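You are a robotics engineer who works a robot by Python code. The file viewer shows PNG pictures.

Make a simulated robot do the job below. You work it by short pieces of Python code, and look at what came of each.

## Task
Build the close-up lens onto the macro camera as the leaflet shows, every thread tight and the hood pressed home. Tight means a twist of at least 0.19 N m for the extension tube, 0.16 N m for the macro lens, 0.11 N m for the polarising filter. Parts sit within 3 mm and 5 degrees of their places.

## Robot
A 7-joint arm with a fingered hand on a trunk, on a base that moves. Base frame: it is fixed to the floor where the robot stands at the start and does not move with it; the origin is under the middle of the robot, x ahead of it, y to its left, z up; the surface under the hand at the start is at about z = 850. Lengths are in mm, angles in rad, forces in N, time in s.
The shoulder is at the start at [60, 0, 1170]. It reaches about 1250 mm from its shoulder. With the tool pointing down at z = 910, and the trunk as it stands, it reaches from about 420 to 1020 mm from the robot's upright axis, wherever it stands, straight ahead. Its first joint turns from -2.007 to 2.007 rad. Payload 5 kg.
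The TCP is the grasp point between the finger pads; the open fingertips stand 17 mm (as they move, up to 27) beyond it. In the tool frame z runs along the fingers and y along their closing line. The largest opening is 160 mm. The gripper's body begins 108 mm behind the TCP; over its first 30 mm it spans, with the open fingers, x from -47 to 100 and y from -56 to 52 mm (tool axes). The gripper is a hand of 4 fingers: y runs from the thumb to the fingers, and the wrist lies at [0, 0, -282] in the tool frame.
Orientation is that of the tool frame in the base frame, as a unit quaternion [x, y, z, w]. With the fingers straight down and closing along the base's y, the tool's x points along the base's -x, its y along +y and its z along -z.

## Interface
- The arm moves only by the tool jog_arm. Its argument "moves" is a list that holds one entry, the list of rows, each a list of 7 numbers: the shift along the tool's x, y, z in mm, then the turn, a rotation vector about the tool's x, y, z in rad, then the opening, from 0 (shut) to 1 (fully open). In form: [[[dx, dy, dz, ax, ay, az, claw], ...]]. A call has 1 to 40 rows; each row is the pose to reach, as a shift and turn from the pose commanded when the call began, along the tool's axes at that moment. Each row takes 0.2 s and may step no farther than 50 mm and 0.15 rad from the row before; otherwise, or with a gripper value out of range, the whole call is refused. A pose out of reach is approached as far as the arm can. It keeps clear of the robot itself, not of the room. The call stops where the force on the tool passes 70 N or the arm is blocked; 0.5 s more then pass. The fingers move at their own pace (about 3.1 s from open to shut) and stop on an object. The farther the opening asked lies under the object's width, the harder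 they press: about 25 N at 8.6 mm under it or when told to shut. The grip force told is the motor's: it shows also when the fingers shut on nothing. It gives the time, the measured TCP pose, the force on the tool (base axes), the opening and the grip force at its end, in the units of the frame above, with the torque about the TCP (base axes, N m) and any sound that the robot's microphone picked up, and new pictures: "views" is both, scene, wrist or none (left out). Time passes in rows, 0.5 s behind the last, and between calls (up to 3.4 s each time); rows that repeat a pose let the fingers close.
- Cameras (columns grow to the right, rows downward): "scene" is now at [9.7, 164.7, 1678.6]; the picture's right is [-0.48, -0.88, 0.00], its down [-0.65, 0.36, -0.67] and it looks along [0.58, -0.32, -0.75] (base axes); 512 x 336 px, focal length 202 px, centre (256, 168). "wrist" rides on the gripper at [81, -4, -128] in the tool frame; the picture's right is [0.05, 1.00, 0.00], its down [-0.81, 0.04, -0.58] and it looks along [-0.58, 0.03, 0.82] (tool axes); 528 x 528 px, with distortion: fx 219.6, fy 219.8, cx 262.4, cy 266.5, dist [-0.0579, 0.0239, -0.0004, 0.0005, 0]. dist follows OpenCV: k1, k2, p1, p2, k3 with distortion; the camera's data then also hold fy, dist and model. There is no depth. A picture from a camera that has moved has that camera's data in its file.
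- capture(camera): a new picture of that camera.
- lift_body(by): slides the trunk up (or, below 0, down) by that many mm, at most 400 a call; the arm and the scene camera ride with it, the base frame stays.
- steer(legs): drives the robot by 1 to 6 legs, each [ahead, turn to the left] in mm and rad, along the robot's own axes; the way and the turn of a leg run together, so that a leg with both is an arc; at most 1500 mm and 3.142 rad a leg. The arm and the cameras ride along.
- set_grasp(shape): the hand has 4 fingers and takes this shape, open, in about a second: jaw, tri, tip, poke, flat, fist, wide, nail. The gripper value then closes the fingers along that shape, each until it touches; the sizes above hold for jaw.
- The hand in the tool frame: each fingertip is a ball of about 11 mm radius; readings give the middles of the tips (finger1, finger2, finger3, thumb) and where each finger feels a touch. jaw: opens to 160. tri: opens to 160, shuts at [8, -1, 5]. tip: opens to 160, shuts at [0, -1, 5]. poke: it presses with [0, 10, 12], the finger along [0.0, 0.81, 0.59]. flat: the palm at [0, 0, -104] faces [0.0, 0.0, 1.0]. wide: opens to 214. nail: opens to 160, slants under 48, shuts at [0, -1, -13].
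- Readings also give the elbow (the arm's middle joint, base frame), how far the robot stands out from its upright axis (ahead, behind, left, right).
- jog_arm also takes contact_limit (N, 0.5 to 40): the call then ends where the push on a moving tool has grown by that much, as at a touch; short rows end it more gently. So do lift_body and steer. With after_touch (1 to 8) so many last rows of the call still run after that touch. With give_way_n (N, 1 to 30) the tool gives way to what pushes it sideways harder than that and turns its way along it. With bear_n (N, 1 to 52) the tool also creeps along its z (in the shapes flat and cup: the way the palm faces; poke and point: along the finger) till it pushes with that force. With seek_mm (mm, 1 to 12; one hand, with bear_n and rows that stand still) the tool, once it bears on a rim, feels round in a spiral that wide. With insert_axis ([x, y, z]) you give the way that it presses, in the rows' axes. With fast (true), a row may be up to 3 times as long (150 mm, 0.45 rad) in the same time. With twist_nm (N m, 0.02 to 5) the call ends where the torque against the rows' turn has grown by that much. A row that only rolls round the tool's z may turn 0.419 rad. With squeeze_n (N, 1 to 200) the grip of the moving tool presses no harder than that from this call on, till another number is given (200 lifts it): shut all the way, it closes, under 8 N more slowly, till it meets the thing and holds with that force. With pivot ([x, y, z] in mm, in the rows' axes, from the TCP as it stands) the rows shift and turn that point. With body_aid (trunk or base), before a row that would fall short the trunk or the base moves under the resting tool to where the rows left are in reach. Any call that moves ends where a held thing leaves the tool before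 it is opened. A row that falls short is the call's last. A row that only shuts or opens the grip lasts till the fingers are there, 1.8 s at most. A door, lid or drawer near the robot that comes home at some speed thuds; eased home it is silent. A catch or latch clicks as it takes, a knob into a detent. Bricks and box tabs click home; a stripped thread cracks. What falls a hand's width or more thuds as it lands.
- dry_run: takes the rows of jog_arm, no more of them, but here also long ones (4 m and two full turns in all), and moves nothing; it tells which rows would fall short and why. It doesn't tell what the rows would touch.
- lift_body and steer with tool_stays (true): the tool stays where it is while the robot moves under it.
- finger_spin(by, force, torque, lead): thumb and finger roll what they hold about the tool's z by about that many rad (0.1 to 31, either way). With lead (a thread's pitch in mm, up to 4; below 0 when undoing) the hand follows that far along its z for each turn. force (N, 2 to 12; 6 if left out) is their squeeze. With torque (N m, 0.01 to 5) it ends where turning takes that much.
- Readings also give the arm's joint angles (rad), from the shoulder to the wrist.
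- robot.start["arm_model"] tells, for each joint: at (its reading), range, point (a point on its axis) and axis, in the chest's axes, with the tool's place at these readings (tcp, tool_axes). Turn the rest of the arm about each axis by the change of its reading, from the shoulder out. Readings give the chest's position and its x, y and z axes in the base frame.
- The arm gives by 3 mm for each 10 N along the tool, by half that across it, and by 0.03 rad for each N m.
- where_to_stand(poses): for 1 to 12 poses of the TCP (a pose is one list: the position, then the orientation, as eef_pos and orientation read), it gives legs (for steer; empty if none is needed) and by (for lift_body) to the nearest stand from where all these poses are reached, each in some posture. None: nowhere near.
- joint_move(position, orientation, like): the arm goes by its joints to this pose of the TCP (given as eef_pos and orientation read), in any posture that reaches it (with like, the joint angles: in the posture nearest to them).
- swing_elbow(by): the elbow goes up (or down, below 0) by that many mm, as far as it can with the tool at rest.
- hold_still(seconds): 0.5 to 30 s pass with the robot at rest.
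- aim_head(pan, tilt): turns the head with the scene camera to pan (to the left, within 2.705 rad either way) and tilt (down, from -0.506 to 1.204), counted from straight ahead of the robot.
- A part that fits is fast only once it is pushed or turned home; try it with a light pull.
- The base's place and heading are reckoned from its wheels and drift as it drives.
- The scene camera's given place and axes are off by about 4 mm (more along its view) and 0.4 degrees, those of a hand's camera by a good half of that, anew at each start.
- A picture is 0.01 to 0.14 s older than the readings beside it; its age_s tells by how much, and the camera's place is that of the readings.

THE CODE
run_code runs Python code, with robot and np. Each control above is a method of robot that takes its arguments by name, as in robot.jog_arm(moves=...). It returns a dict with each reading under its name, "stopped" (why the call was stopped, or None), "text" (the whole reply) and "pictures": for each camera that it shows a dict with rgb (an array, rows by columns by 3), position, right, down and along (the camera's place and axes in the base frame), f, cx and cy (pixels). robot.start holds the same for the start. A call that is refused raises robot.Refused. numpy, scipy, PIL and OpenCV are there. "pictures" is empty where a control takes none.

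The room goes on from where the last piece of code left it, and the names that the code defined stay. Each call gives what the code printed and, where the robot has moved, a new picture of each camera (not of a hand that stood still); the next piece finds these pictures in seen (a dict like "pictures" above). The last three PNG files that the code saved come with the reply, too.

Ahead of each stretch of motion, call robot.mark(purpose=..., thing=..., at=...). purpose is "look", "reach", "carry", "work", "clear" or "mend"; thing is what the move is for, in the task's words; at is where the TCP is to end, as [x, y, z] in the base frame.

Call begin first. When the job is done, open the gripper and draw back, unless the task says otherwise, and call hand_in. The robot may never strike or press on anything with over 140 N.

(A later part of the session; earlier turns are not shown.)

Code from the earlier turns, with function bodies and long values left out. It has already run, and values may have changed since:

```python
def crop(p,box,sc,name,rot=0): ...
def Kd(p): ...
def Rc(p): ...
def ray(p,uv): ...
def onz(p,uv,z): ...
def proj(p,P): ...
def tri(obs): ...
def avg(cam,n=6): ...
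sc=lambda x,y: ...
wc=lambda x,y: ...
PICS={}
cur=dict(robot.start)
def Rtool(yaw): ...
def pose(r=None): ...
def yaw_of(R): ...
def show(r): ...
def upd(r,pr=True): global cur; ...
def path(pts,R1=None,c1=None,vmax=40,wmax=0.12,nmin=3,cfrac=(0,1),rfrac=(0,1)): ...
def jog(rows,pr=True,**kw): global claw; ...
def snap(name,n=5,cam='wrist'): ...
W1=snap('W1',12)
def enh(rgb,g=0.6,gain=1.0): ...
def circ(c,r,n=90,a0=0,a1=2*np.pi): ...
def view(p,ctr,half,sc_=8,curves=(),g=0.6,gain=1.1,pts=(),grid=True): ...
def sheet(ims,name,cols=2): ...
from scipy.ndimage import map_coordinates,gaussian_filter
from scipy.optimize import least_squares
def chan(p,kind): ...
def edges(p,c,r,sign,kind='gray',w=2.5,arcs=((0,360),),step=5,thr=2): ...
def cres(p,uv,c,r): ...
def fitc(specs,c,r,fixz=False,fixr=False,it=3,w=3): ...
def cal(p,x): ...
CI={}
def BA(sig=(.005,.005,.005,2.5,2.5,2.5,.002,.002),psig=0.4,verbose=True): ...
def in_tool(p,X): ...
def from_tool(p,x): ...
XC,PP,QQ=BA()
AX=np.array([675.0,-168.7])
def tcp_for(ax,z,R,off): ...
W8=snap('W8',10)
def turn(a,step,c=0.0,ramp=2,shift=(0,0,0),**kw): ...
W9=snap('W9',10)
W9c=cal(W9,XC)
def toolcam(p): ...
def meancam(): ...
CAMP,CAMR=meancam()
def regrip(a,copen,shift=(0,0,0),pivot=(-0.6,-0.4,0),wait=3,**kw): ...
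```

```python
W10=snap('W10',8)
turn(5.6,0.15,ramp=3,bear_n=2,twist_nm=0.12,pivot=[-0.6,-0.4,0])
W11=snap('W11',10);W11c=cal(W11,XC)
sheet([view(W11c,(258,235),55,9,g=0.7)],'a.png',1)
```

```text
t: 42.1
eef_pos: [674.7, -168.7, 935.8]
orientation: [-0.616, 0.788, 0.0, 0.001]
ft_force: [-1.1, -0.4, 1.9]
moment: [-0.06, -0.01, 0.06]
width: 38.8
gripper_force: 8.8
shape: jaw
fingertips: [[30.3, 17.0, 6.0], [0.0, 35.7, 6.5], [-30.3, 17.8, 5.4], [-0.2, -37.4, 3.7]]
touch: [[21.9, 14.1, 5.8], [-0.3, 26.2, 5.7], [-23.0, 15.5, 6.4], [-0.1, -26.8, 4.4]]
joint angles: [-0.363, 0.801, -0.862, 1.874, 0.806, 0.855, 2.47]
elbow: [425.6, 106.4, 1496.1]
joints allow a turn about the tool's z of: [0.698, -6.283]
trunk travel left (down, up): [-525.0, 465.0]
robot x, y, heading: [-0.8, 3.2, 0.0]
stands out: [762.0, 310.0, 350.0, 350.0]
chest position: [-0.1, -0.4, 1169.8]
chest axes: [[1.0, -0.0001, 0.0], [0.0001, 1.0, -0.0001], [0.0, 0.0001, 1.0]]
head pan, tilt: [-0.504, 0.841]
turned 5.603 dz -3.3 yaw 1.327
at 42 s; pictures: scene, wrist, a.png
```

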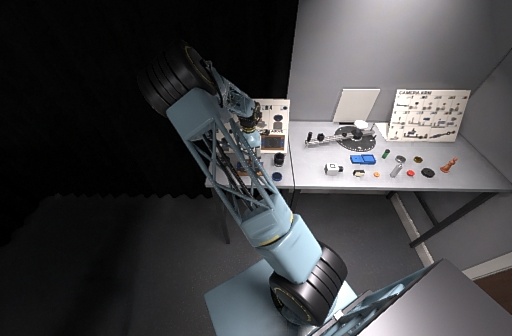

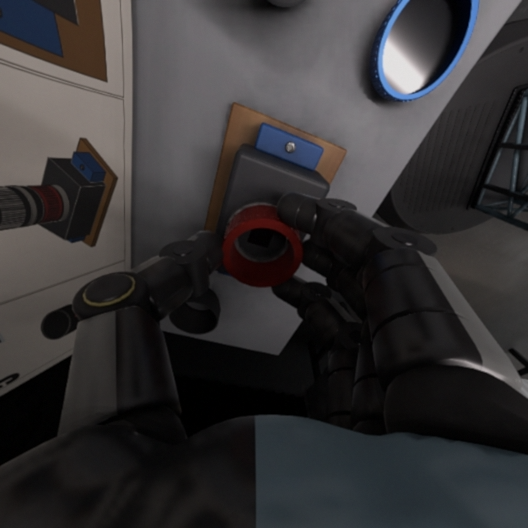

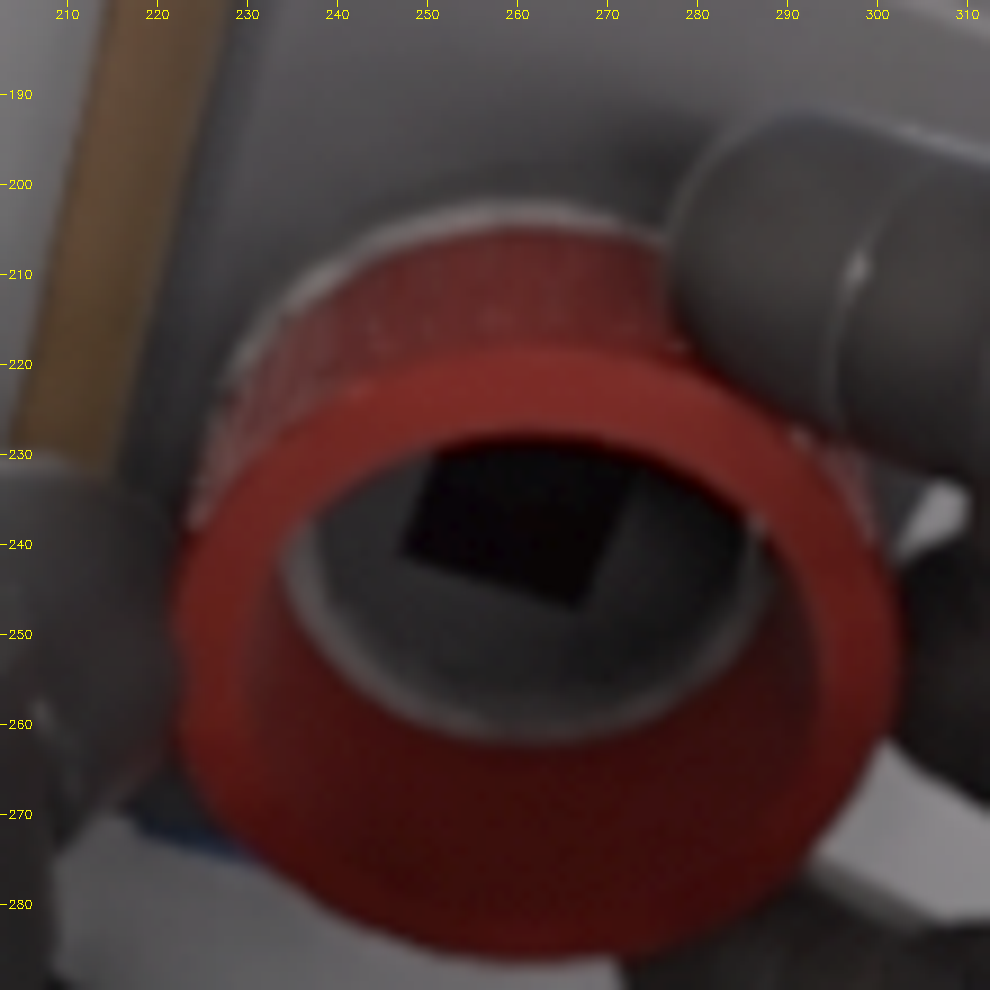

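```python
def gap(k):
    q=toolcam(PICS[k])
    I=enh(q['rgb'])
    R=gaussian_filter(chan(q,'red'),.3)[:,257:266].mean(1);G=gaussian_filter(chan(q,'g'),.3)[:,257:266].mean(1)
    print(k,'G',G[196:209].round(0),'R',R[196:209].round(0))
for k in ['W6','W7','W8','W9','W10','W11']:gap(k)
for k in ['W9','W10','W11']:
    q=toolcam(PICS[k])
    c,_,_=fitc([(q,-1,'red',((-70,70),))],[1.2,-.5,2.8],26.78,fixr=True,fixz=True)
    c,_,_=fitc([(q,-1,'red',((-100,100),))],c,26.78,fixr=True)
```

```text
W6 G [52. 69. 70. 66. 65. 63. 60. 51. 29. 18. 18. 18. 18.] R [ 3.  3.  3.  3.  4.  4.  7. 14. 25. 34. 39. 40. 40.]
W7 G [30. 30. 30. 34. 44. 56. 60. 51. 26. 15. 16. 17. 17.] R [ 1.  2.  2.  2.  3.  4.  7. 14. 24. 33. 37. 38. 39.]
W8 G [27. 23. 22. 26. 43. 59. 60. 53. 30. 15. 16. 16. 16.] R [ 1.  1.  1.  2.  2.  3.  5.  9. 16. 23. 27. 29. 29.]
W9 G [36. 34. 34. 36. 43. 57. 68. 61. 33. 17. 17. 17. 18.] R [ 1.  2.  2.  2.  2.  3.  7. 14. 24. 34. 39. 41. 42.]
W10 G [38. 39. 40. 40. 47. 66. 78. 76. 54. 27. 17. 18. 18.] R [ 1.  1.  2.  2.  2.  4.  6. 11. 20. 31. 39. 42. 43.]
W11 G [30. 29. 26. 26. 26. 30. 45. 58. 52. 29. 16. 16. 17.] R [ 1.  1.  1.  2.  2.  2.  4.  7. 14. 22. 30. 35. 37.]
c [2.21 0.37 2.8 ] r 26.78 rms 0.31 [28]
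c [1.38 0.38 3.69] r 26.78 rms 0.39 [37]
c [3.08 0.14 2.8 ] r 26.78 rms 0.18 [28]
c [0.97 0.02 5.1 ] r 26.78 rms 0.12 [40]
c [3.92 0.45 2.8 ] r 26.78 rms 0.4 [28]
c [1.56 0.37 5.36] r 26.78 rms 0.4 [39]
at 42 s; pictures: none, as the robot has not moved
```

```python
regrip(4.4,0.38,shift=(0,0,2.5),wait=3,squeeze_n=7)
def screw(a,step,pitch=1.0,ramp=3,shift=(0,0,0),pivot=(-0.6,-0.4,0),**kw):
    angs=[];x=0;i=0
    while x<a-1e-6:
        i+=1;x=min(a,x+step*min(1,i/(ramp+1)));angs.append(x)
    p0,R0=pose();y0=yaw_of(R0);sh=R0.inv().apply(np.array(shift,float));t0=cur['t']
    r=jog([[*(sh*min(1,(i+1)/3)+[0,0,pitch*q/2/np.pi]),0,0,q,0] for i,q in enumerate(angs)],pivot=list(pivot),**kw)
    dy=(y0-yaw_of(pose()[1])+0.2)%(2*np.pi)-0.2
    print('turned',round(dy,3),'dz',round(pose()[0][2]-p0[2],2),'yaw',round(yaw_of(pose()[1]),3),'dt',round(cur['t']-t0,1))
    return r
screw(4.6,0.15,twist_nm=0.12)
W12=snap('W12',10);gap('W12')
sheet([view(W12,(258,235),55,9,g=0.7)],'a.png',1)
```

```text
t: 48.3
eef_pos: [675.5, -168.1, 938.2]
orientation: [0.272, 0.962, 0.0, 0.003]
ft_force: [1.0, 0.3, 0.3]
mean force: [0.19, -0.06, 0.09]
moment: [-0.03, -0.06, 0.07]
width: 41.3
gripper_force: 0.1
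shape: jaw
fingertips: [[30.5, 21.6, 5.6], [0.2, 35.5, 7.3], [-29.5, 18.9, 7.1], [-0.3, -40.1, 3.4]]
touch: [-, -, [-23.3, 13.6, 6.8], [-1.1, -28.6, 3.9]]
joint angles: [0.436, 0.613, 0.216, 1.876, -0.199, 0.668, -1.121]
elbow: [356.0, -127.4, 1557.6]
joints allow a turn about the tool's z of: [5.236, -2.618]
trunk travel left (down, up): [-525.0, 465.0]
robot x, y, heading: [-0.8, 3.2, 0.0]
stands out: [748.0, 310.0, 350.0, 350.0]
chest position: [0.1, -0.5, 1169.8]
chest axes: [[1.0, 0.0, -0.0001], [0.0, 1.0, 0.0], [0.0001, 0.0, 1.0]]
head pan, tilt: [-0.504, 0.841]
t: 55.1
eef_pos: [673.1, -170.0, 936.5]
orientation: [-0.537, 0.844, 0.0, 0.0]
ft_force: [-3.9, -4.7, -0.5]
moment: [-0.09, 0.05, 0.03]
width: 37.2
gripper_force: 6.9
shape: jaw
fingertips: [[29.5, 12.2, 6.9], [-0.2, 34.1, 6.4], [-30.0, 19.2, 6.3], [0.0, -38.4, 3.9]]
touch: [[21.5, 9.2, 7.0], [-1.6, 25.7, 5.9], [-23.3, 16.1, 5.2], [-1.4, -27.9, 4.0]]
joint angles: [-0.386, 0.82, -0.901, 1.874, 0.834, 0.88, 2.641]
elbow: [425.8, 113.4, 1489.8]
joints allow a turn about the tool's z of: [0.524, -6.283]
trunk travel left (down, up): [-525.0, 465.0]
robot x, y, heading: [-0.8, 3.2, 0.0]
stands out: [759.0, 310.0, 350.0, 350.0]
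chest position: [-0.7, -0.1, 1169.7]
chest axes: [[1.0, -0.0002, 0.0], [0.0002, 1.0, 0.0], [0.0, 0.0, 1.0]]
head pan, tilt: [-0.504, 0.841]
turned 4.599 dz -1.7 yaw 1.133 dt 6.8
W12 G [28. 27. 25. 25. 24. 24. 24. 25. 28. 37. 38. 21. 11.] R [ 1.  1.  1.  1.  1.  1.  1.  1.  3.  6. 12. 20. 27.]
at 55 s; pictures: scene, wrist, a.png
```

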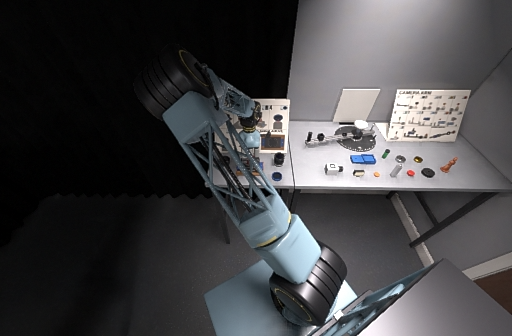

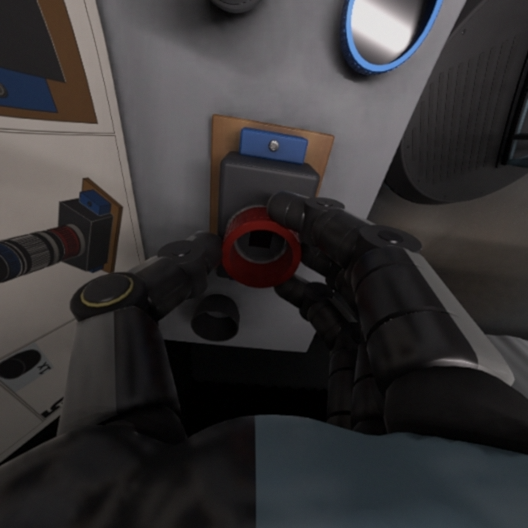

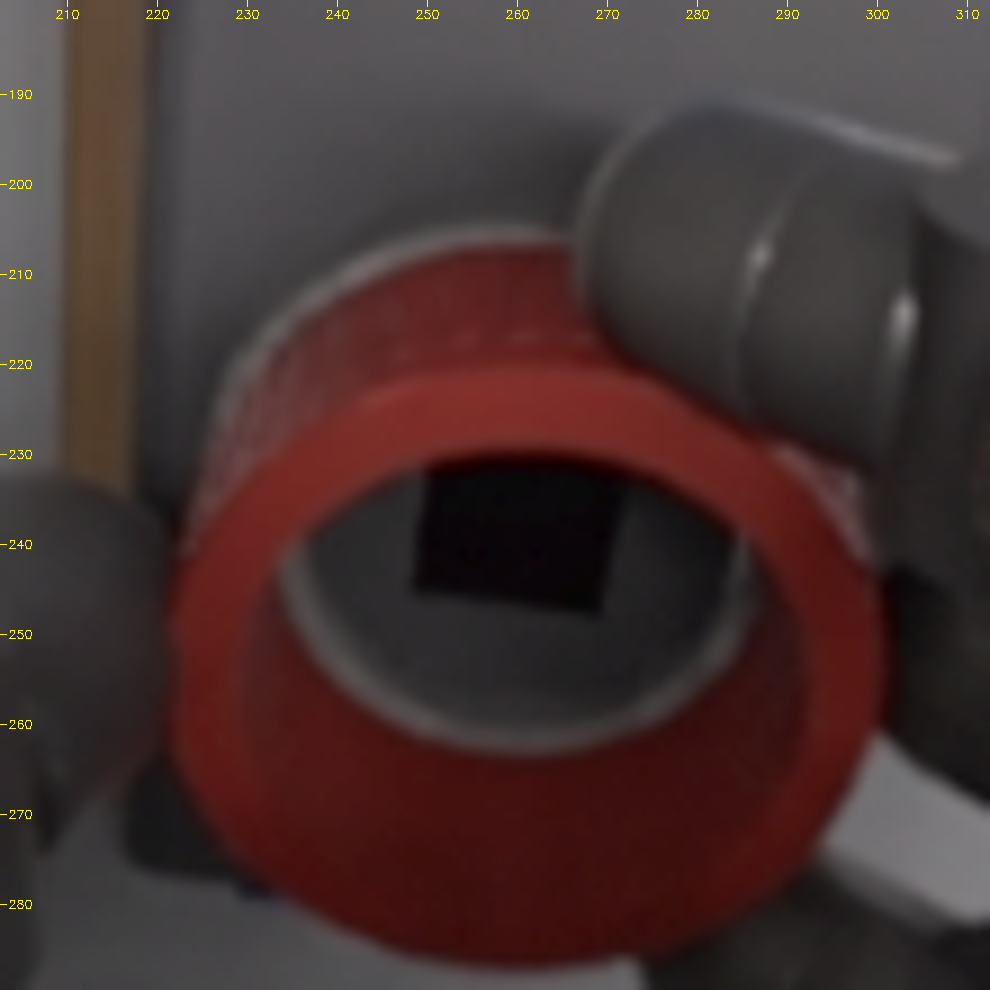

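```python
def line_edges(p,A,B,sign,kind='gray',w=3,n=12):
    I=gaussian_filter(chan(p,kind),0.5);out=[]
    a,b=proj(p,[A,B]);T=(b-a)/np.linalg.norm(b-a);N=np.array([-T[1],T[0]])
    if N[1]<0:N=-N
    for f in np.linspace(.2,.8,n):
        q=a+f*(b-a);s_=np.arange(-w-.5,w+.51,.05)
        v=map_coordinates(I,[q[1]+s_*N[1],q[0]+s_*N[0]],order=3,prefilter=False);g=np.gradient(v,.05)*sign
        out.append(q+s_[np.argmax(g[10:-10])+10]*N)
    return np.array(out)
nrm=np.array([0.49,0.872]);s2=PP['s2'].copy();s3=PP['s3'].copy();s2[2]=s3[2]=907.8
for k in ['W5','W6','W7','W9','W10','W11','W12']:
    p=cal(PICS[k],XC)
    uv=line_edges(p,s2,s3,1);X=onz(p,uv,907.8);d=((X[:,:2]-s2[:2])@nrm).mean()
    ax=AX+d*nrm
    yw=np.degrees(yaw_of(p['R']))
    z0={'W5':963,'W6':953}.get(k,942.5)
    c,_,E=fitc([(p,-1,'red',((yw-60,yw+60),))],[*ax,z0],26.78,fixr=True,fixz=True)
    uv=E[0][1];side=np.array([nrm[1],-nrm[0]])
    o=least_squares(lambda x:cres(p,uv,np.r_[ax+x[1]*side,x[0]],26.78),[z0,0])
    print(k,'sensor shift',round(d,2),'tube top z',o.x.round(2),'tcp z',p['tcp'][2])
```

```text
c [ 669.86 -167.46  963.  ] r 26.78 rms 0.13 [24]
W5 sensor shift 0.4 tube top z [960.91  -5.39] tcp z 960.3
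c [ 673.96 -167.79  953.  ] r 26.78 rms 0.14 [24]
W6 sensor shift 0.25 tube top z [953.04  -1.34] tcp z 950.1
c [ 675.78 -165.89  942.5 ] r 26.78 rms 0.28 [24]
W7 sensor shift 1.11 tube top z [ 9.4451e+02 -3.9000e-01] tcp z 940.3
c [ 675.12 -167.64  942.5 ] r 26.78 rms 0.3 [24]
W9 sensor shift 0.5 tube top z [ 9.4305e+02 -4.1000e-01] tcp z 939.1
c [ 675.34 -167.77  942.5 ] r 26.78 rms 0.12 [24]
W10 sensor shift 0.25 tube top z [ 9.4338e+02 -4.7000e-01] tcp z 939.1
c [ 674.83 -166.88  942.5 ] r 26.78 rms 0.29 [25]
W11 sensor shift 1.5 tube top z [942.55  -0.98] tcp z 935.8
c [ 675.34 -167.52  942.5 ] r 26.78 rms 0.25 [24]
W12 sensor shift 1.96 tube top z [ 9.417e+02 -3.300e-01] tcp z 936.5
at 55 s; pictures: none, as the robot has not moved
```

```python
regrip(3.8,0.38,shift=(0.7,0.3,0.8),wait=5,squeeze_n=8)
screw(4.0,0.13,twist_nm=0.12)
W13=snap('W13',10)
sheet([view(W13,(258,235),55,9,g=0.7)],'a.png',1)
```

```text
t: 62.3
eef_pos: [676.3, -167.7, 937.7]
orientation: [0.626, 0.78, 0.0, 0.001]
ft_force: [1.8, 1.2, 0.4]
mean force: [0.46, 0.16, 0.26]
moment: [0.01, -0.04, -0.04]
width: 38.2
gripper_force: 0.0
shape: jaw
fingertips: [[30.8, 13.9, 6.5], [0.0, 34.2, 6.4], [-30.8, 18.1, 6.8], [0.6, -41.0, 3.4]]
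touch: [[21.9, 9.6, 7.3], -, [-22.8, 11.4, 7.3], [-0.4, -29.2, 4.0]]
joint angles: [0.278, 0.604, 0.016, 1.869, -0.016, 0.665, -0.471]
elbow: [368.9, -83.7, 1556.4]
joints allow a turn about the tool's z of: [4.363, -3.316]
trunk travel left (down, up): [-524.0, 466.0]
robot x, y, heading: [-0.8, 3.2, 0.0]
stands out: [757.0, 310.0, 350.0, 350.0]
chest position: [-0.5, -0.2, 1169.7]
chest axes: [[1.0, 0.0001, -0.0002], [-0.0001, 1.0, 0.0], [0.0002, 0.0, 1.0]]
head pan, tilt: [-0.504, 0.841]
t: 66.9
eef_pos: [674.8, -172.9, 938.1]
orientation: [0.969, -0.247, -0.002, 0.002]
ft_force: [-2.3, -1.7, 1.1]
moment: [-0.06, 0.03, -0.17]
width: 35.8
gripper_force: 8.5
shape: jaw
fingertips: [[30.4, 11.7, 7.0], [0.0, 32.7, 5.9], [-30.8, 18.1, 6.8], [-0.4, -39.0, 4.0]]
touch: [[22.8, 8.3, 7.2], [0.7, 24.3, 5.9], [-24.4, 12.1, 7.5], [-0.9, -29.1, 4.8]]
joint angles: [-0.157, 0.682, -0.567, 1.866, 0.518, 0.747, 1.372]
elbow: [402.3, 33.0, 1533.9]
joints allow a turn about the tool's z of: [2.094, -5.585]
trunk travel left (down, up): [-524.0, 466.0]
robot x, y, heading: [-0.8, 3.2, 0.0]
stands out: [776.0, 310.0, 350.0, 350.0]
chest position: [-0.6, 0.0, 1169.4]
chest axes: [[1.0, 0.0002, -0.0001], [-0.0002, 1.0, -0.0002], [0.0001, 0.0002, 1.0]]
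head pan, tilt: [-0.504, 0.841]
stopped in row 21: the torque grew by the amount asked; the commanded pose is now the measured one
turned 2.288 dz 0.4 yaw 2.642 dt 4.6
at 67 s; pictures: scene, wrist, a.png
```

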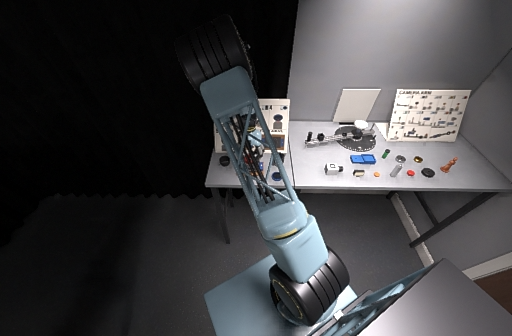

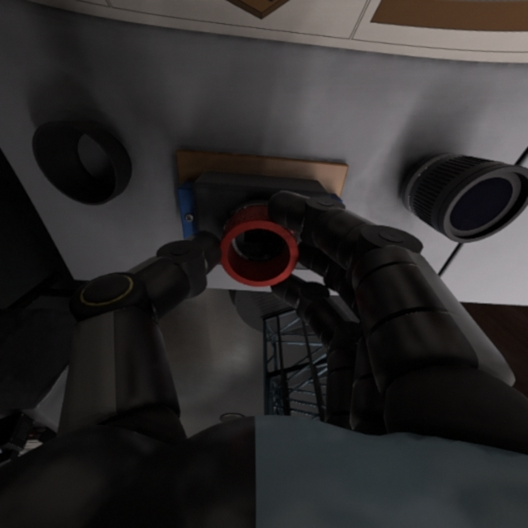

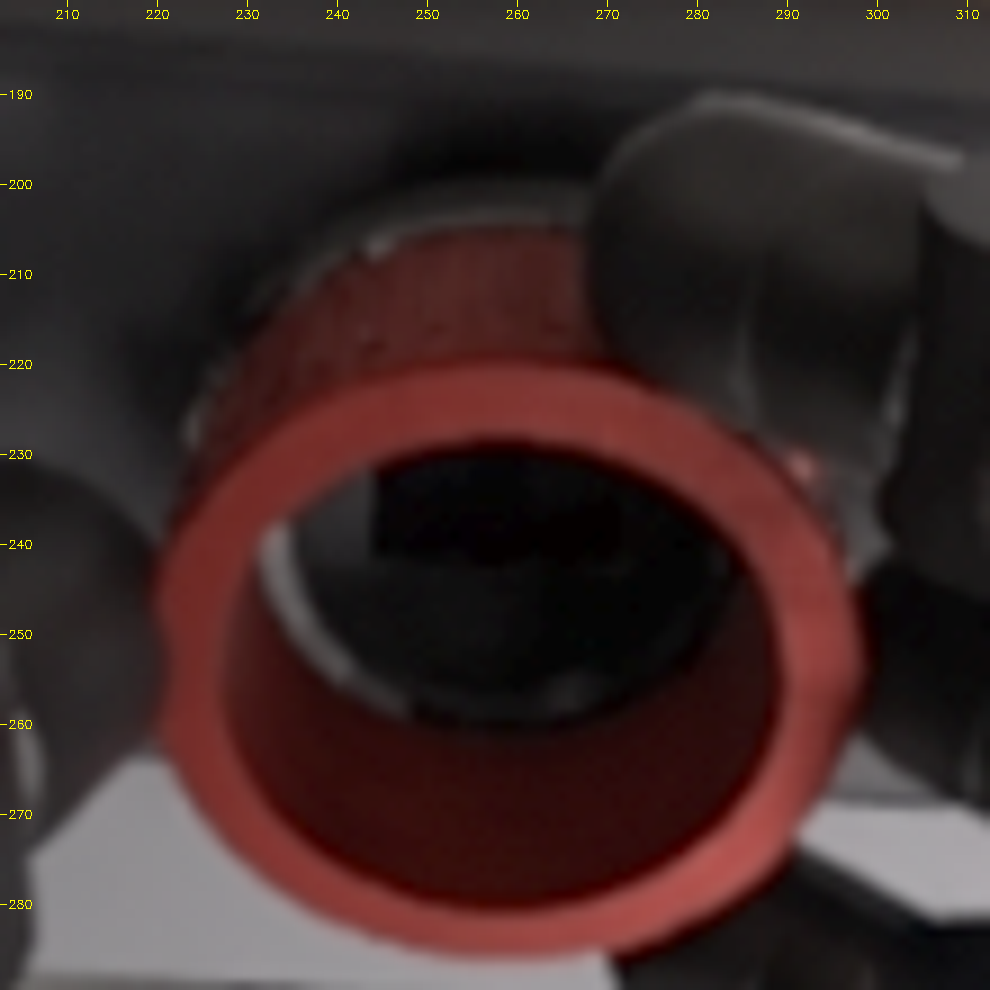

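```python
def snug(a,pivot,step=0.02,**kw):
    n=int(np.ceil(a/step));y0=yaw_of(pose()[1])
    r=jog([[0,0,0,0,0,a*(i+1)/n,0] for i in range(n)],pr=False,pivot=list(pivot),**kw)
    print('asked',a,'turned',round((y0-yaw_of(pose()[1])+1)%(2*np.pi)-1,3),'M',r['moment'],'F',r['ft_force'],'pos',r['eef_pos'],'grip',r['gripper_force'],r['fingertips'],r['stopped'],[l for l in r['text'].split('\n') if 'sound' in l or 'hear' in l])
    return r
r=snug(0.07,(-1.5,-3,0),twist_nm=0.5,squeeze_n=12)
```

```text
asked 0.07 turned 0.056 M [-0.06, 0.05, 0.27] F [-0.7, -2.4, -0.4] pos [674.7, -172.8, 937.9] grip 12.2 [[30.1, 11.5, 6.2], [0.0, 32.7, 5.9], [-30.8, 18.1, 6.8], [-0.4, -39.0, 4.0]] None []
at 68 s; pictures: scene, wrist
```

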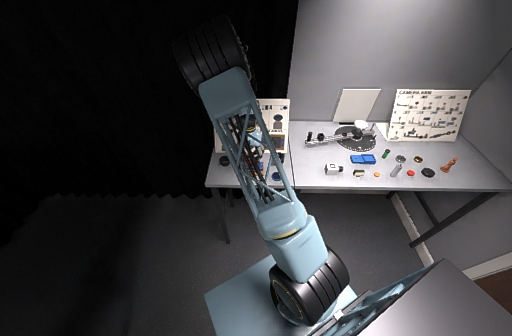

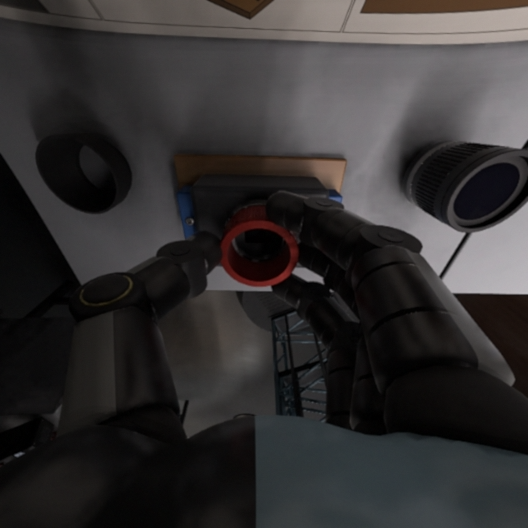

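```python
r=snug(0.02,(-1.5,-3,0),twist_nm=0.2)
W14=snap('W14',10)
# lens and hood from the views gathered while screwing
for k in ['W13','W14']:
    p=cal(PICS[k],XC);print(k,proj(p,[[629,-325,921],[783,-63,884]]))
W14c=cal(W14,XC);W1c=cal(W1,XC)
sheet([view(W14c,(465,188),62,7),view(W14c,(85,172),62,7),view(cal(W10,XC),(85,50),85,5),view(cal(W8,XC),(436,155),62,7)],'a.png',2)
```

```text
asked 0.02 turned 0.015 M [-0.09, 0.06, 0.27] F [0.1, -0.7, -0.3] pos [674.6, -173.1, 938.0] grip 11.9 [[30.4, 9.9, 7.2], [0.0, 32.7, 5.9], [-30.8, 18.1, 6.8], [-0.4, -39.0, 4.0]] None []
W13 [[486.30140597 207.41947902]
 [ 74.24584846 159.46214986]]
W14 [[495.62102153 189.54574333]
 [ 78.491617   172.50955499]]
at 69 s; pictures: scene, wrist, a.png
```

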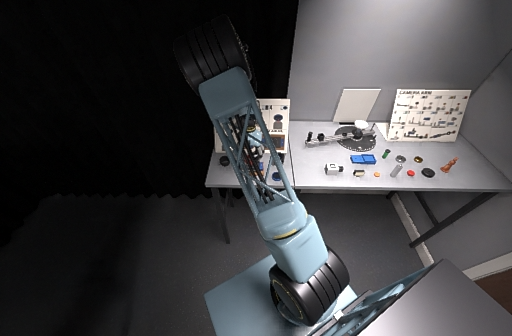

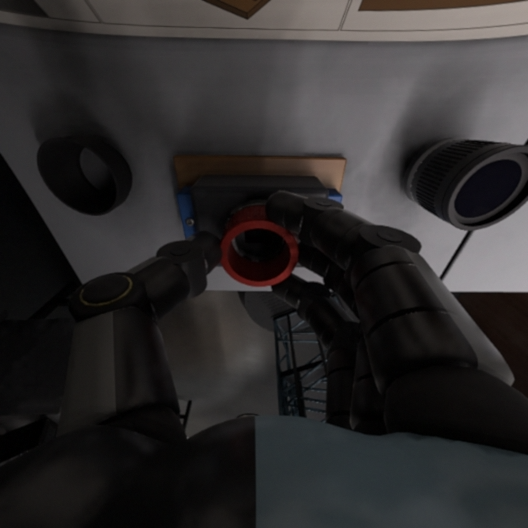

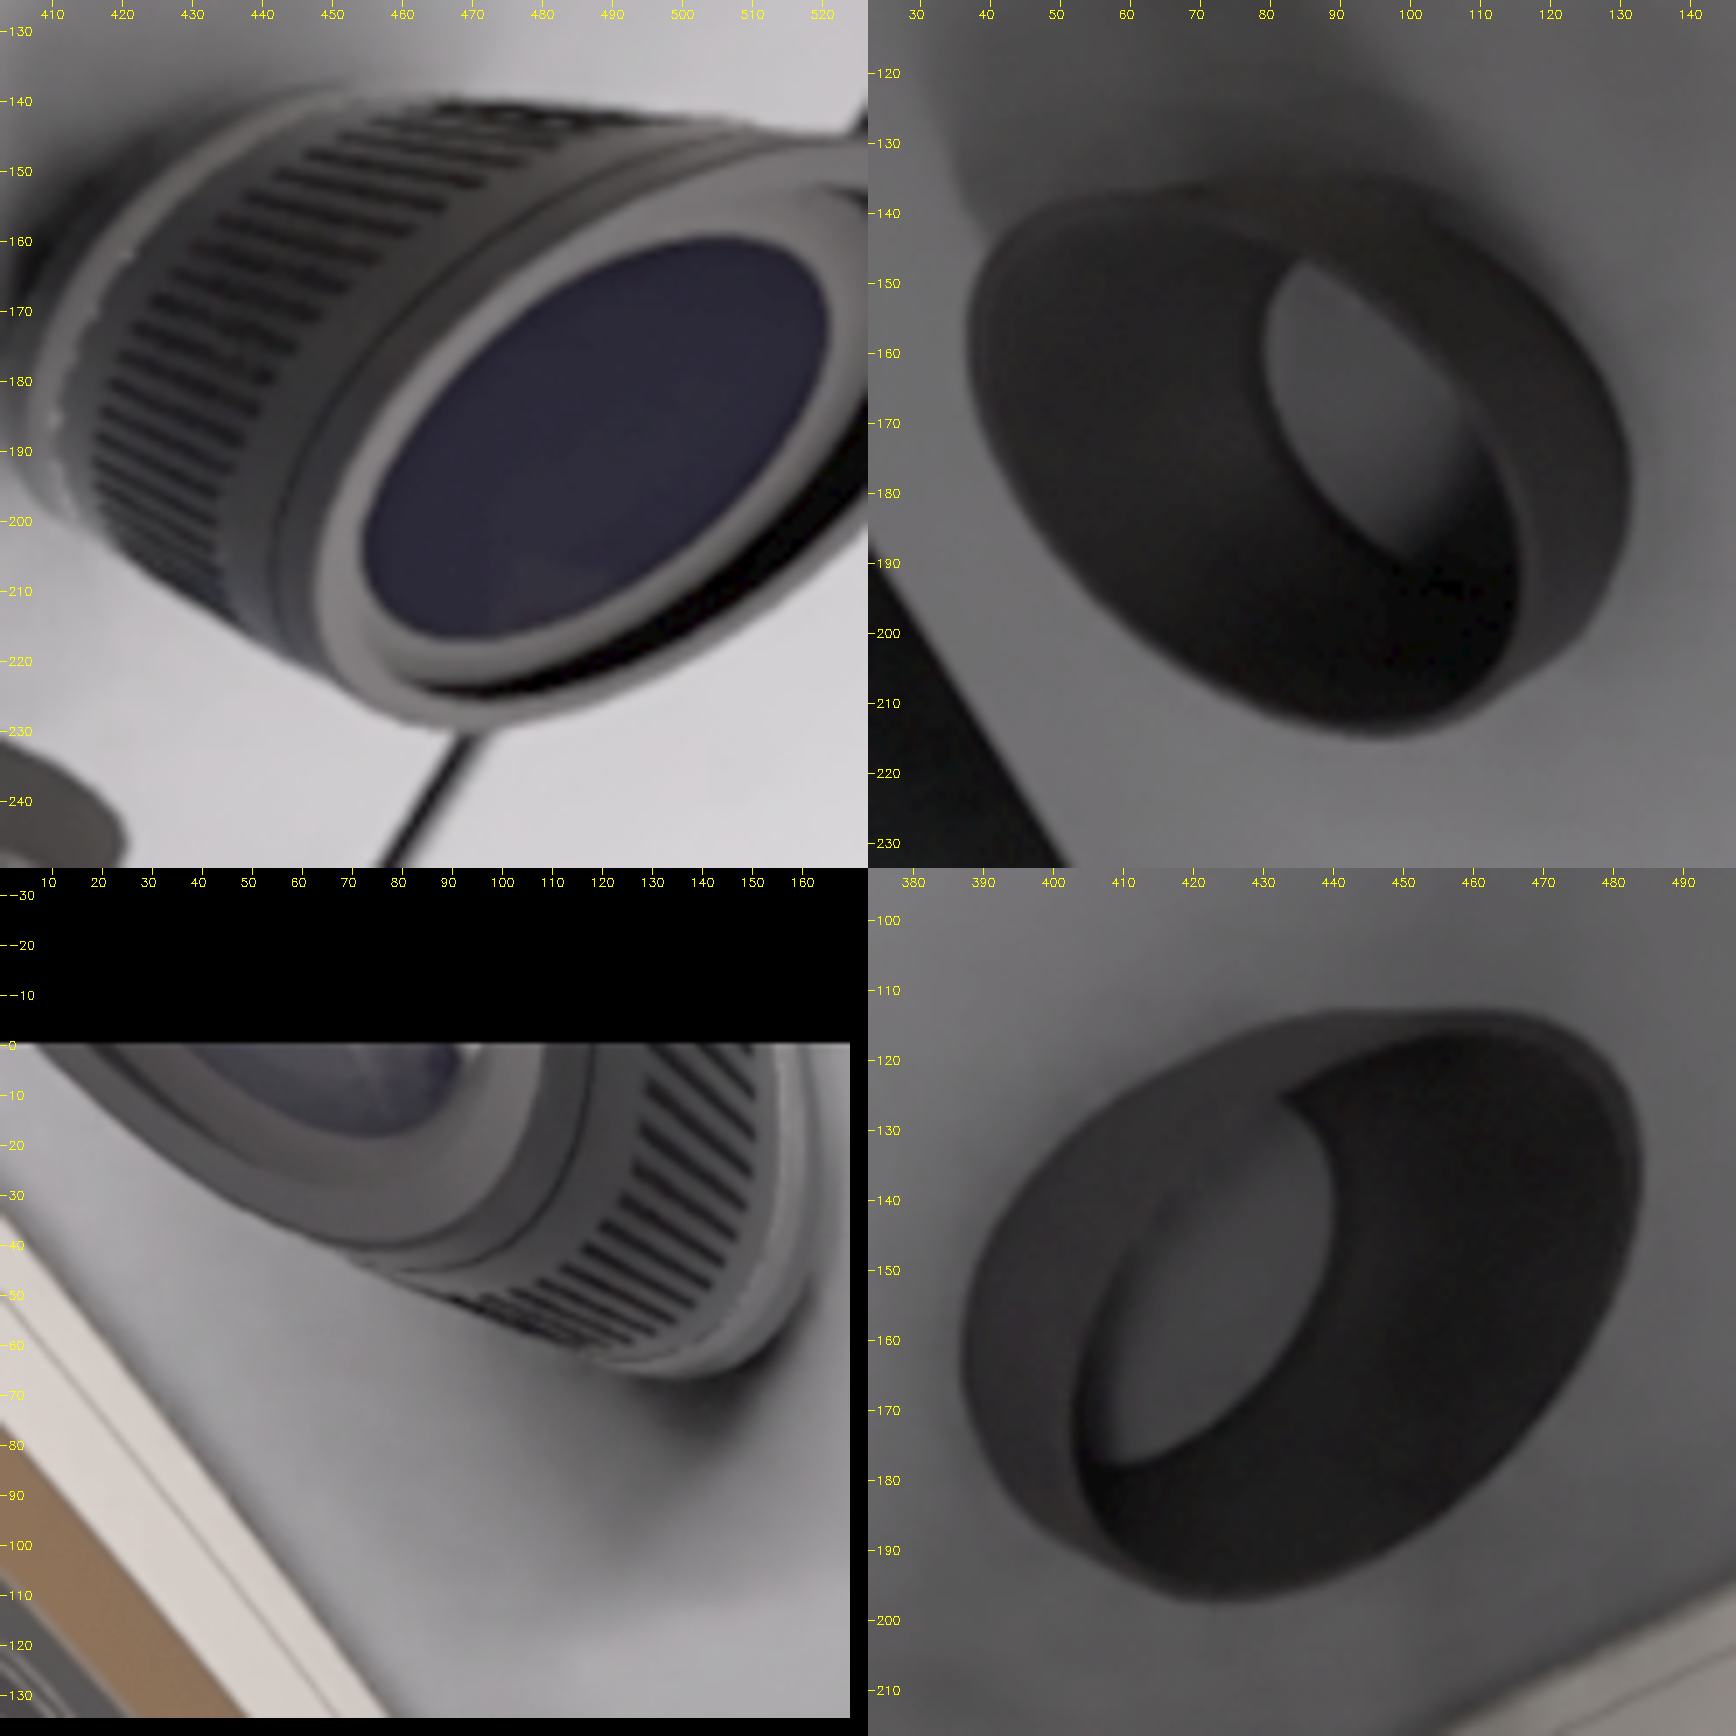

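```python
C={k:cal(p,XC) for k,p in PICS.items()}
def far(p,c,half=70):
    d=np.array(c[:2])-p['position'][:2];a=np.degrees(np.arctan2(d[1],d[0]));return ((a-half,a+half),)
def near(p,c,half=60):
    d=np.array(c[:2])-p['position'][:2];a=np.degrees(np.arctan2(d[1],d[0]))+180;return ((a-half,a+half),)
# lens glass (blue) and outer rim
cg,rg,E=fitc([(C['W14'],1,'r'),(C['W0'],1,'r'),(C['W13'],1,'r')],[629,-325,916],19,w=4)
cl,rl,E=fitc([(C['W1'],1,'gray',far(C['W1'],cg,80)),(C['W0'],1,'gray',far(C['W0'],cg,80)),(C['W14'],1,'gray',((170,250),))],cg+[0,0,5],27.5,w=4)
ch,rh,E=fitc([(C[k],1,'gray',far(C[k],[783,-63],70)) for k in('W1','W8','W14','W13')],[785,-64,884],29,w=4)
chb,rhb,E=fitc([(C[k],1,'gray',near(C[k],[783,-63],50)) for k in('W1','W8','W14','W13','W2')],ch-[0,0,30],27,w=4)
LB=lambda z:np.array([cl[0],cl[1],z]);HB=lambda z:np.array([ch[0],ch[1],z])
sheet([view(C['W14'],(465,188),62,7,[circ(cl,rl),circ(cg,rg),circ(LB(860),rl)]),view(C['W1'],(85,170),54,8,[circ(cl,rl),circ(cg,rg),circ(LB(860),rl)]),
view(C['W14'],(85,172),62,7,[circ(ch,rh),circ(chb,rhb)]),view(C['W8'],(436,155),62,7,[circ(ch,rh),circ(chb,rhb)])],'a.png',2)
```

```text
c [ 628.58 -324.46  915.87] r 19.38 rms 0.48 [37, 72, 72]
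c [ 628.13 -325.02  920.28] r 28.24 rms 0.47 [23, 32, 12]
c [778.19 -67.37 891.53] r 29.0 rms 0.58 [28, 28, 5, 9]
c [777.69 -65.77 855.36] r 22.38 rms 0.67 [20, 18, 20, 18, 17]
at 69 s; pictures: a.png
```

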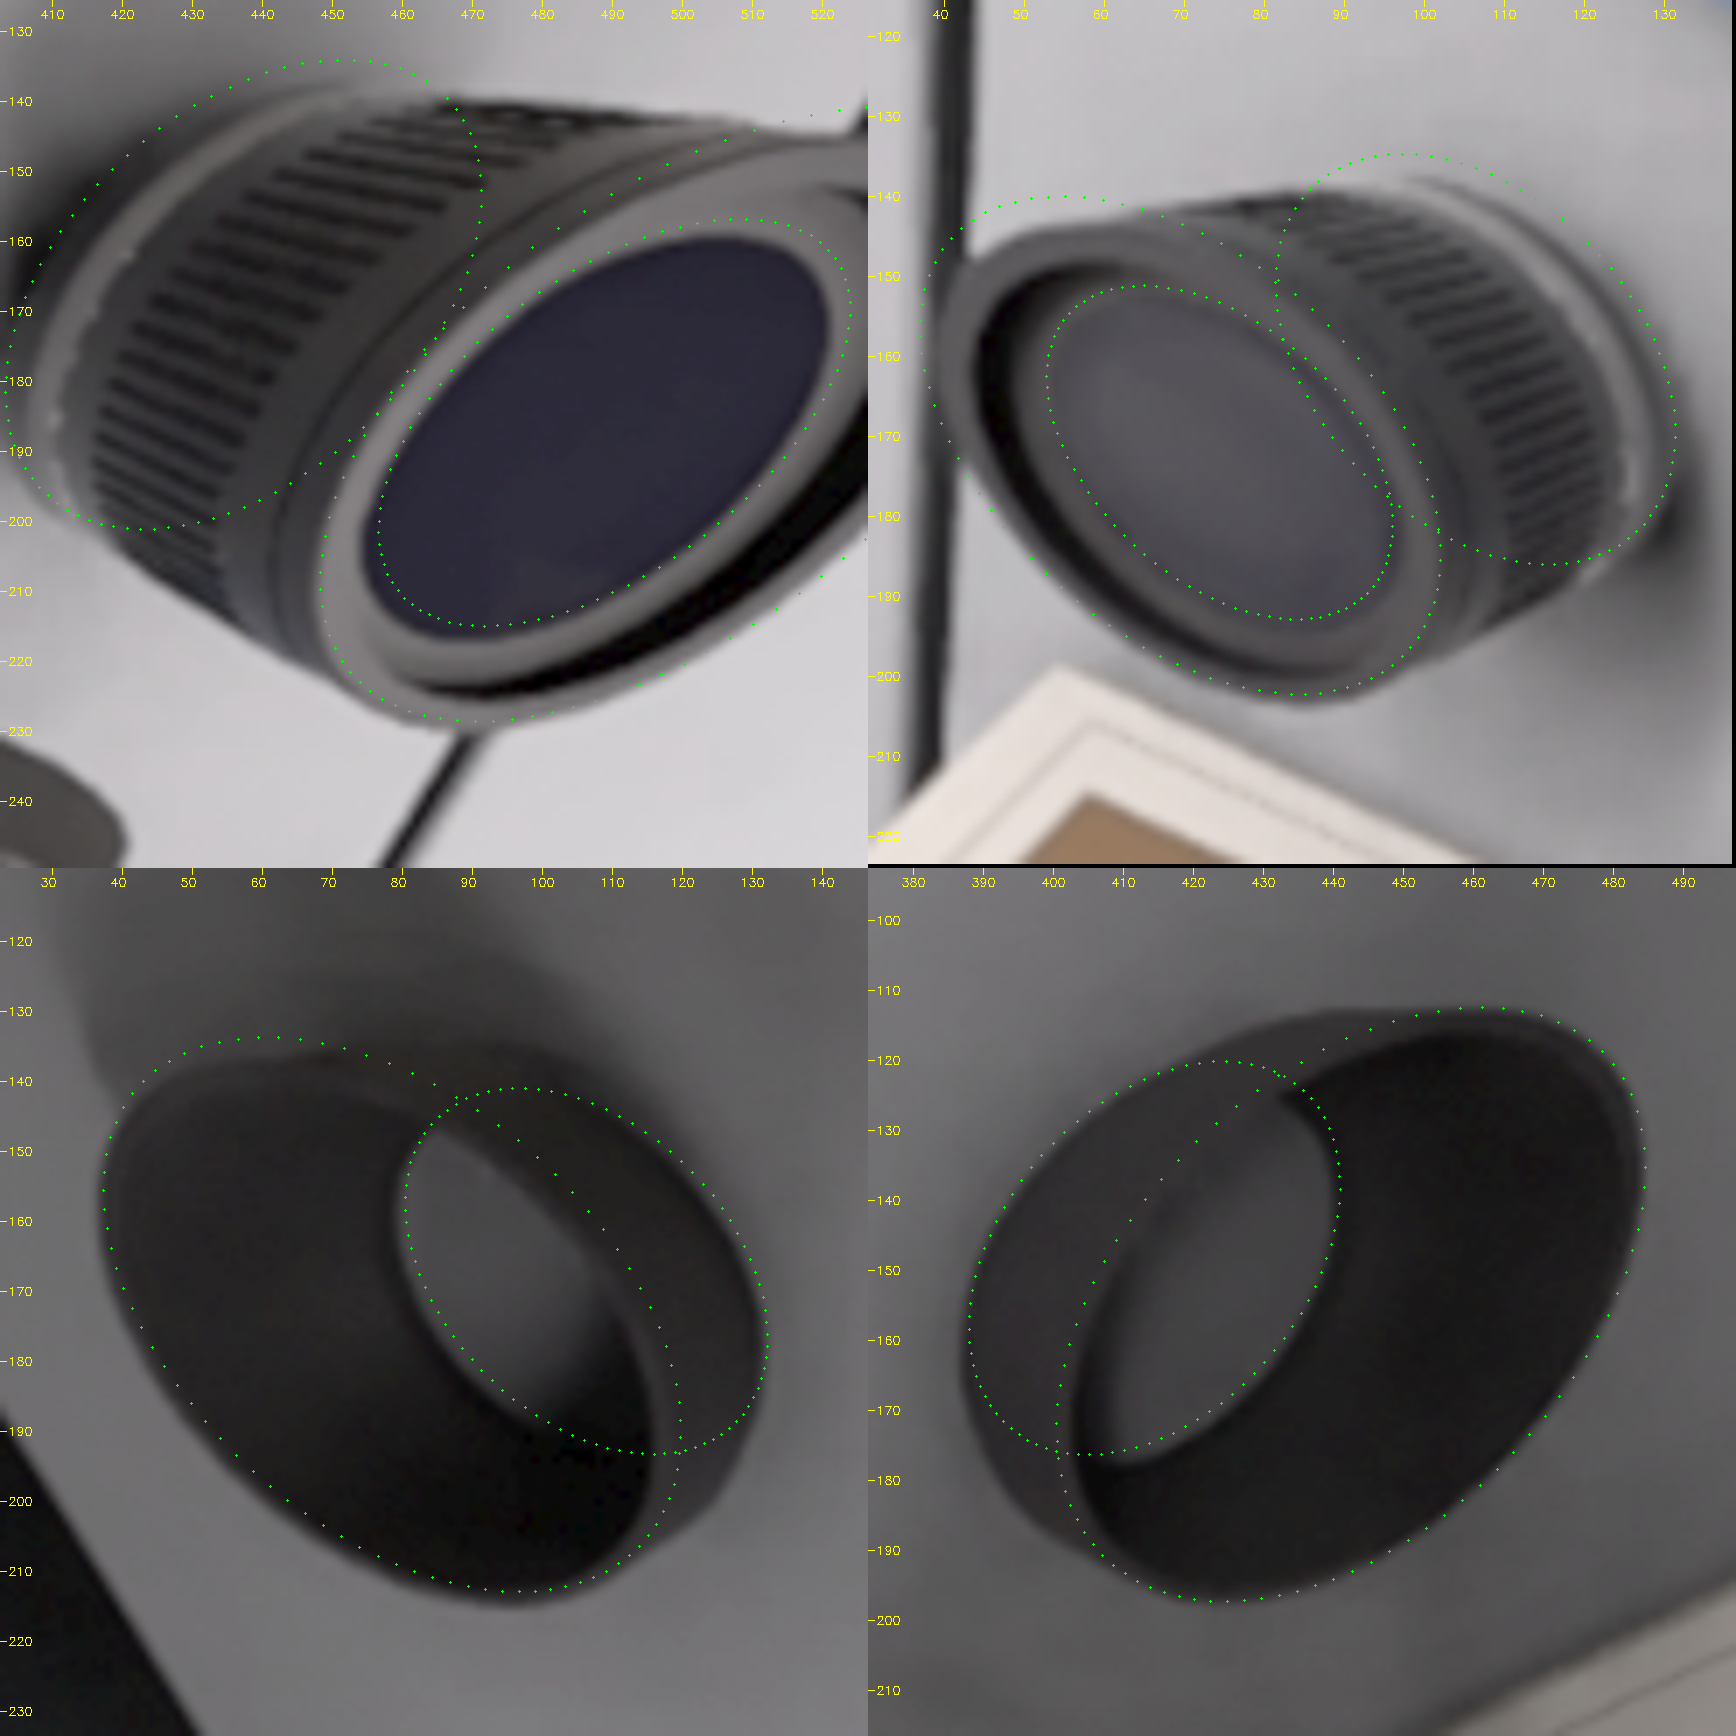

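```python
def inside(e,m=4): 
    return e[(e[:,0]>m)&(e[:,0]<527-m)&(e[:,1]>m)&(e[:,1]<527-m)] if len(e) else e
def grab(k,c,r,sign,kind,arcs=((0,360),),w=5):
    """edges of one circle in one view, with the centre left free in that view"""
    p=cal(PICS[k],XC);c=np.array(c,float)
    for ww in (w,2.5,1.5):
        e=inside(edges(p,c,r,sign,kind,w=ww,arcs=arcs))
        o=least_squares(lambda x:np.r_[cres(p,e,np.r_[x[:2],c[2]],r),.02*(x[:2]-c[:2])],c[:2],loss='soft_l1',f_scale=.3)
        c=np.r_[o.x,c[2]]
    e=e[np.abs(cres(p,e,c,r))<.8]
    print(k,c.round(1),len(e),np.std(cres(p,e,c,r)).round(2));return (k,e)
CI['l_gl']=dict(c=cg,r=rg,obs=[grab(k,cg,19.4,1,'r') for k in('W0','W13','W14')])
CI['l_out']=dict(c=cl,r=rl,obs=[grab('W1',cl,27.5,1,'gray',((-130,10),)),grab('W0',cl,27.5,1,'gray',((-70,70),)),grab('W14',cl,27.5,1,'gray',((160,240),))])
CI['h_out']=dict(c=ch,r=rh,obs=[grab(k,[781,-65,888],29.5,1,'gray',far(C[k],ch,70)) for k in('W1','W8','W13','W14')])
q=QQ['f_in']
CI['f_in']['obs']+=[grab(k,q[:3],q[3],1,'blue') for k in('W6','W7','W8','W11','W12')]
CI['t_fin']=dict(c=np.r_[AX,941.5],r=26.8,obs=[grab(k,np.r_[AX,941.5],26.8,-1,'red',far(C[k],AX,80)) for k in('W13','W14')])
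XC,PP,QQ=BA(psig=0.5)
```

```text
W0 [ 628.9 -325.   915.9] 72 0.07
W13 [ 628.7 -324.4  915.9] 65 0.3
W14 [ 627.7 -323.1  915.9] 72 0.39
W1 [ 629.2 -326.1  920.3] 17 0.45
W0 [ 628.7 -325.   920.3] 28 0.08
W14 [ 626.9 -323.6  920.3] 13 0.07
W1 [780.8 -64.3 888. ] 28 0.11
W8 [780.9 -66.9 888. ] 28 0.1
W13 [777.4 -63.5 888. ] 28 0.09
W14 [778.2 -61.7 888. ] 28 0.07
W6 [ 551.  -261.3  871.1] 43 0.2
W7 [ 551.2 -261.8  871.1] 34 0.27
W8 [ 549.3 -262.8  871.1] 72 0.16
W11 [ 550.7 -261.1  871.1] 44 0.28
W12 [ 551.2 -259.5  871.1] 33 0.22
W13 [ 674.1 -168.9  941.5] 29 0.17
W14 [ 673.6 -167.2  941.5] 29 0.22
scrL W2 [ 0.  -0.2]; scrL W1 [-0.   0.4]; [ 705.9 -116.1  888.1]
scrR W1 [0.3 0.1]; scrR W0 [0.3 0.3]; scrR W5 [ 0.1 -0.4]; [ 644.3 -222.1  888.8]
bFL W2 [-0.   0.2]; bFL W1 [ 0.1 -0.2]; bFL W0 [ 0.  -0.4]; [669.9 -79.7 862.3]
bFR W1 [-0.4 -0.4]; bFR W0 [ 0.4 -0.1]; bFR W5 [-0.4  0.2]; [ 595.9 -208.   862.7]
bBR W1 [ 0.1 -0.4]; bBR W0 [0.2 0.6]; bBR W5 [-0.1 -0.1]; [ 680.9 -257.3  864.7]
s1 W1 [-0.   0.1]; s1 W0 [ 0.1 -0.3]; [ 661.4 -174.2  912.6]
s2 W1 [ 0.  -0.1]; s2 W0 [-0.   0.2]; [ 673.7 -154.9  910.6]
s3 W1 [0.1 0.3]; s3 W0 [-0.2  0.3]; s3 W2 [-0.  -0.3]; [ 688.8 -162.8  910.1]
s4 W1 [-0.  0.]; s4 W0 [ 0.  -0.1]; [ 676.1 -182.2  910.4]
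m_in W0 72 0.3; m_in W1 72 0.14; m_in W2 24 0.16; m_in W5 24 0.14; [ 675.09 -168.65  919.76   21.04]
t_out W1 23 0.23; t_out W2 40 0.09; [ 6.9984e+02 -5.0000e-01  8.8577e+02  2.6530e+01]
f_in W0 72 0.3; f_in W1 72 0.19; f_in W5 35 0.12; f_in W6 43 0.13; f_in W7 34 0.16; f_in W8 72 0.25; f_in W11 44 0.17; f_in W12 33 0.12; [ 553.34 -262.94  872.79   23.78]
l_gl W0 72 0.13; l_gl W13 65 0.39; l_gl W14 72 0.46; [ 630.64 -324.67  918.7    19.48]
l_out W1 17 0.26; l_out W0 28 0.26; l_out W14 13 0.12; [ 629.76 -325.51  922.14   28.63]
h_out W1 28 0.26; h_out W8 28 0.12; h_out W13 28 0.31; h_out W14 28 0.36; [776.06 -65.84 896.1   28.57]
t_fin W13 29 0.16; t_fin W14 29 0.2; [ 670.15 -166.87  937.91   28.17]
cal [-1.820e-02  5.200e-03 -7.400e-03 -4.503e-01 -4.333e-01  8.630e-02
  3.000e-04 -3.400e-03] 
sd [2.000e-03 1.900e-03 2.500e-03 5.791e-01 6.359e-01 2.501e+00 1.900e-03
 1.800e-03] cost 112.8
['W0', 'W1', 'W11', 'W12', 'W13', 'W14', 'W2', 'W5', 'W6', 'W7', 'W8'] [-0.4 -0.  -0.1 -0.9 -0.3  0.   0.2 -0.1 -0.7  0.2 -1.7 -0.2 -0.4  0.4
  2.2 -0.4 -1.3  1.6  0.2 -0.2 -0.1 -0.   0.5  1.1  0.3  0.  -0.1  0.1
  0.5 -0.3  3.3  1.  -0.3]
at 69 s; pictures: none, as the robot has not moved
```

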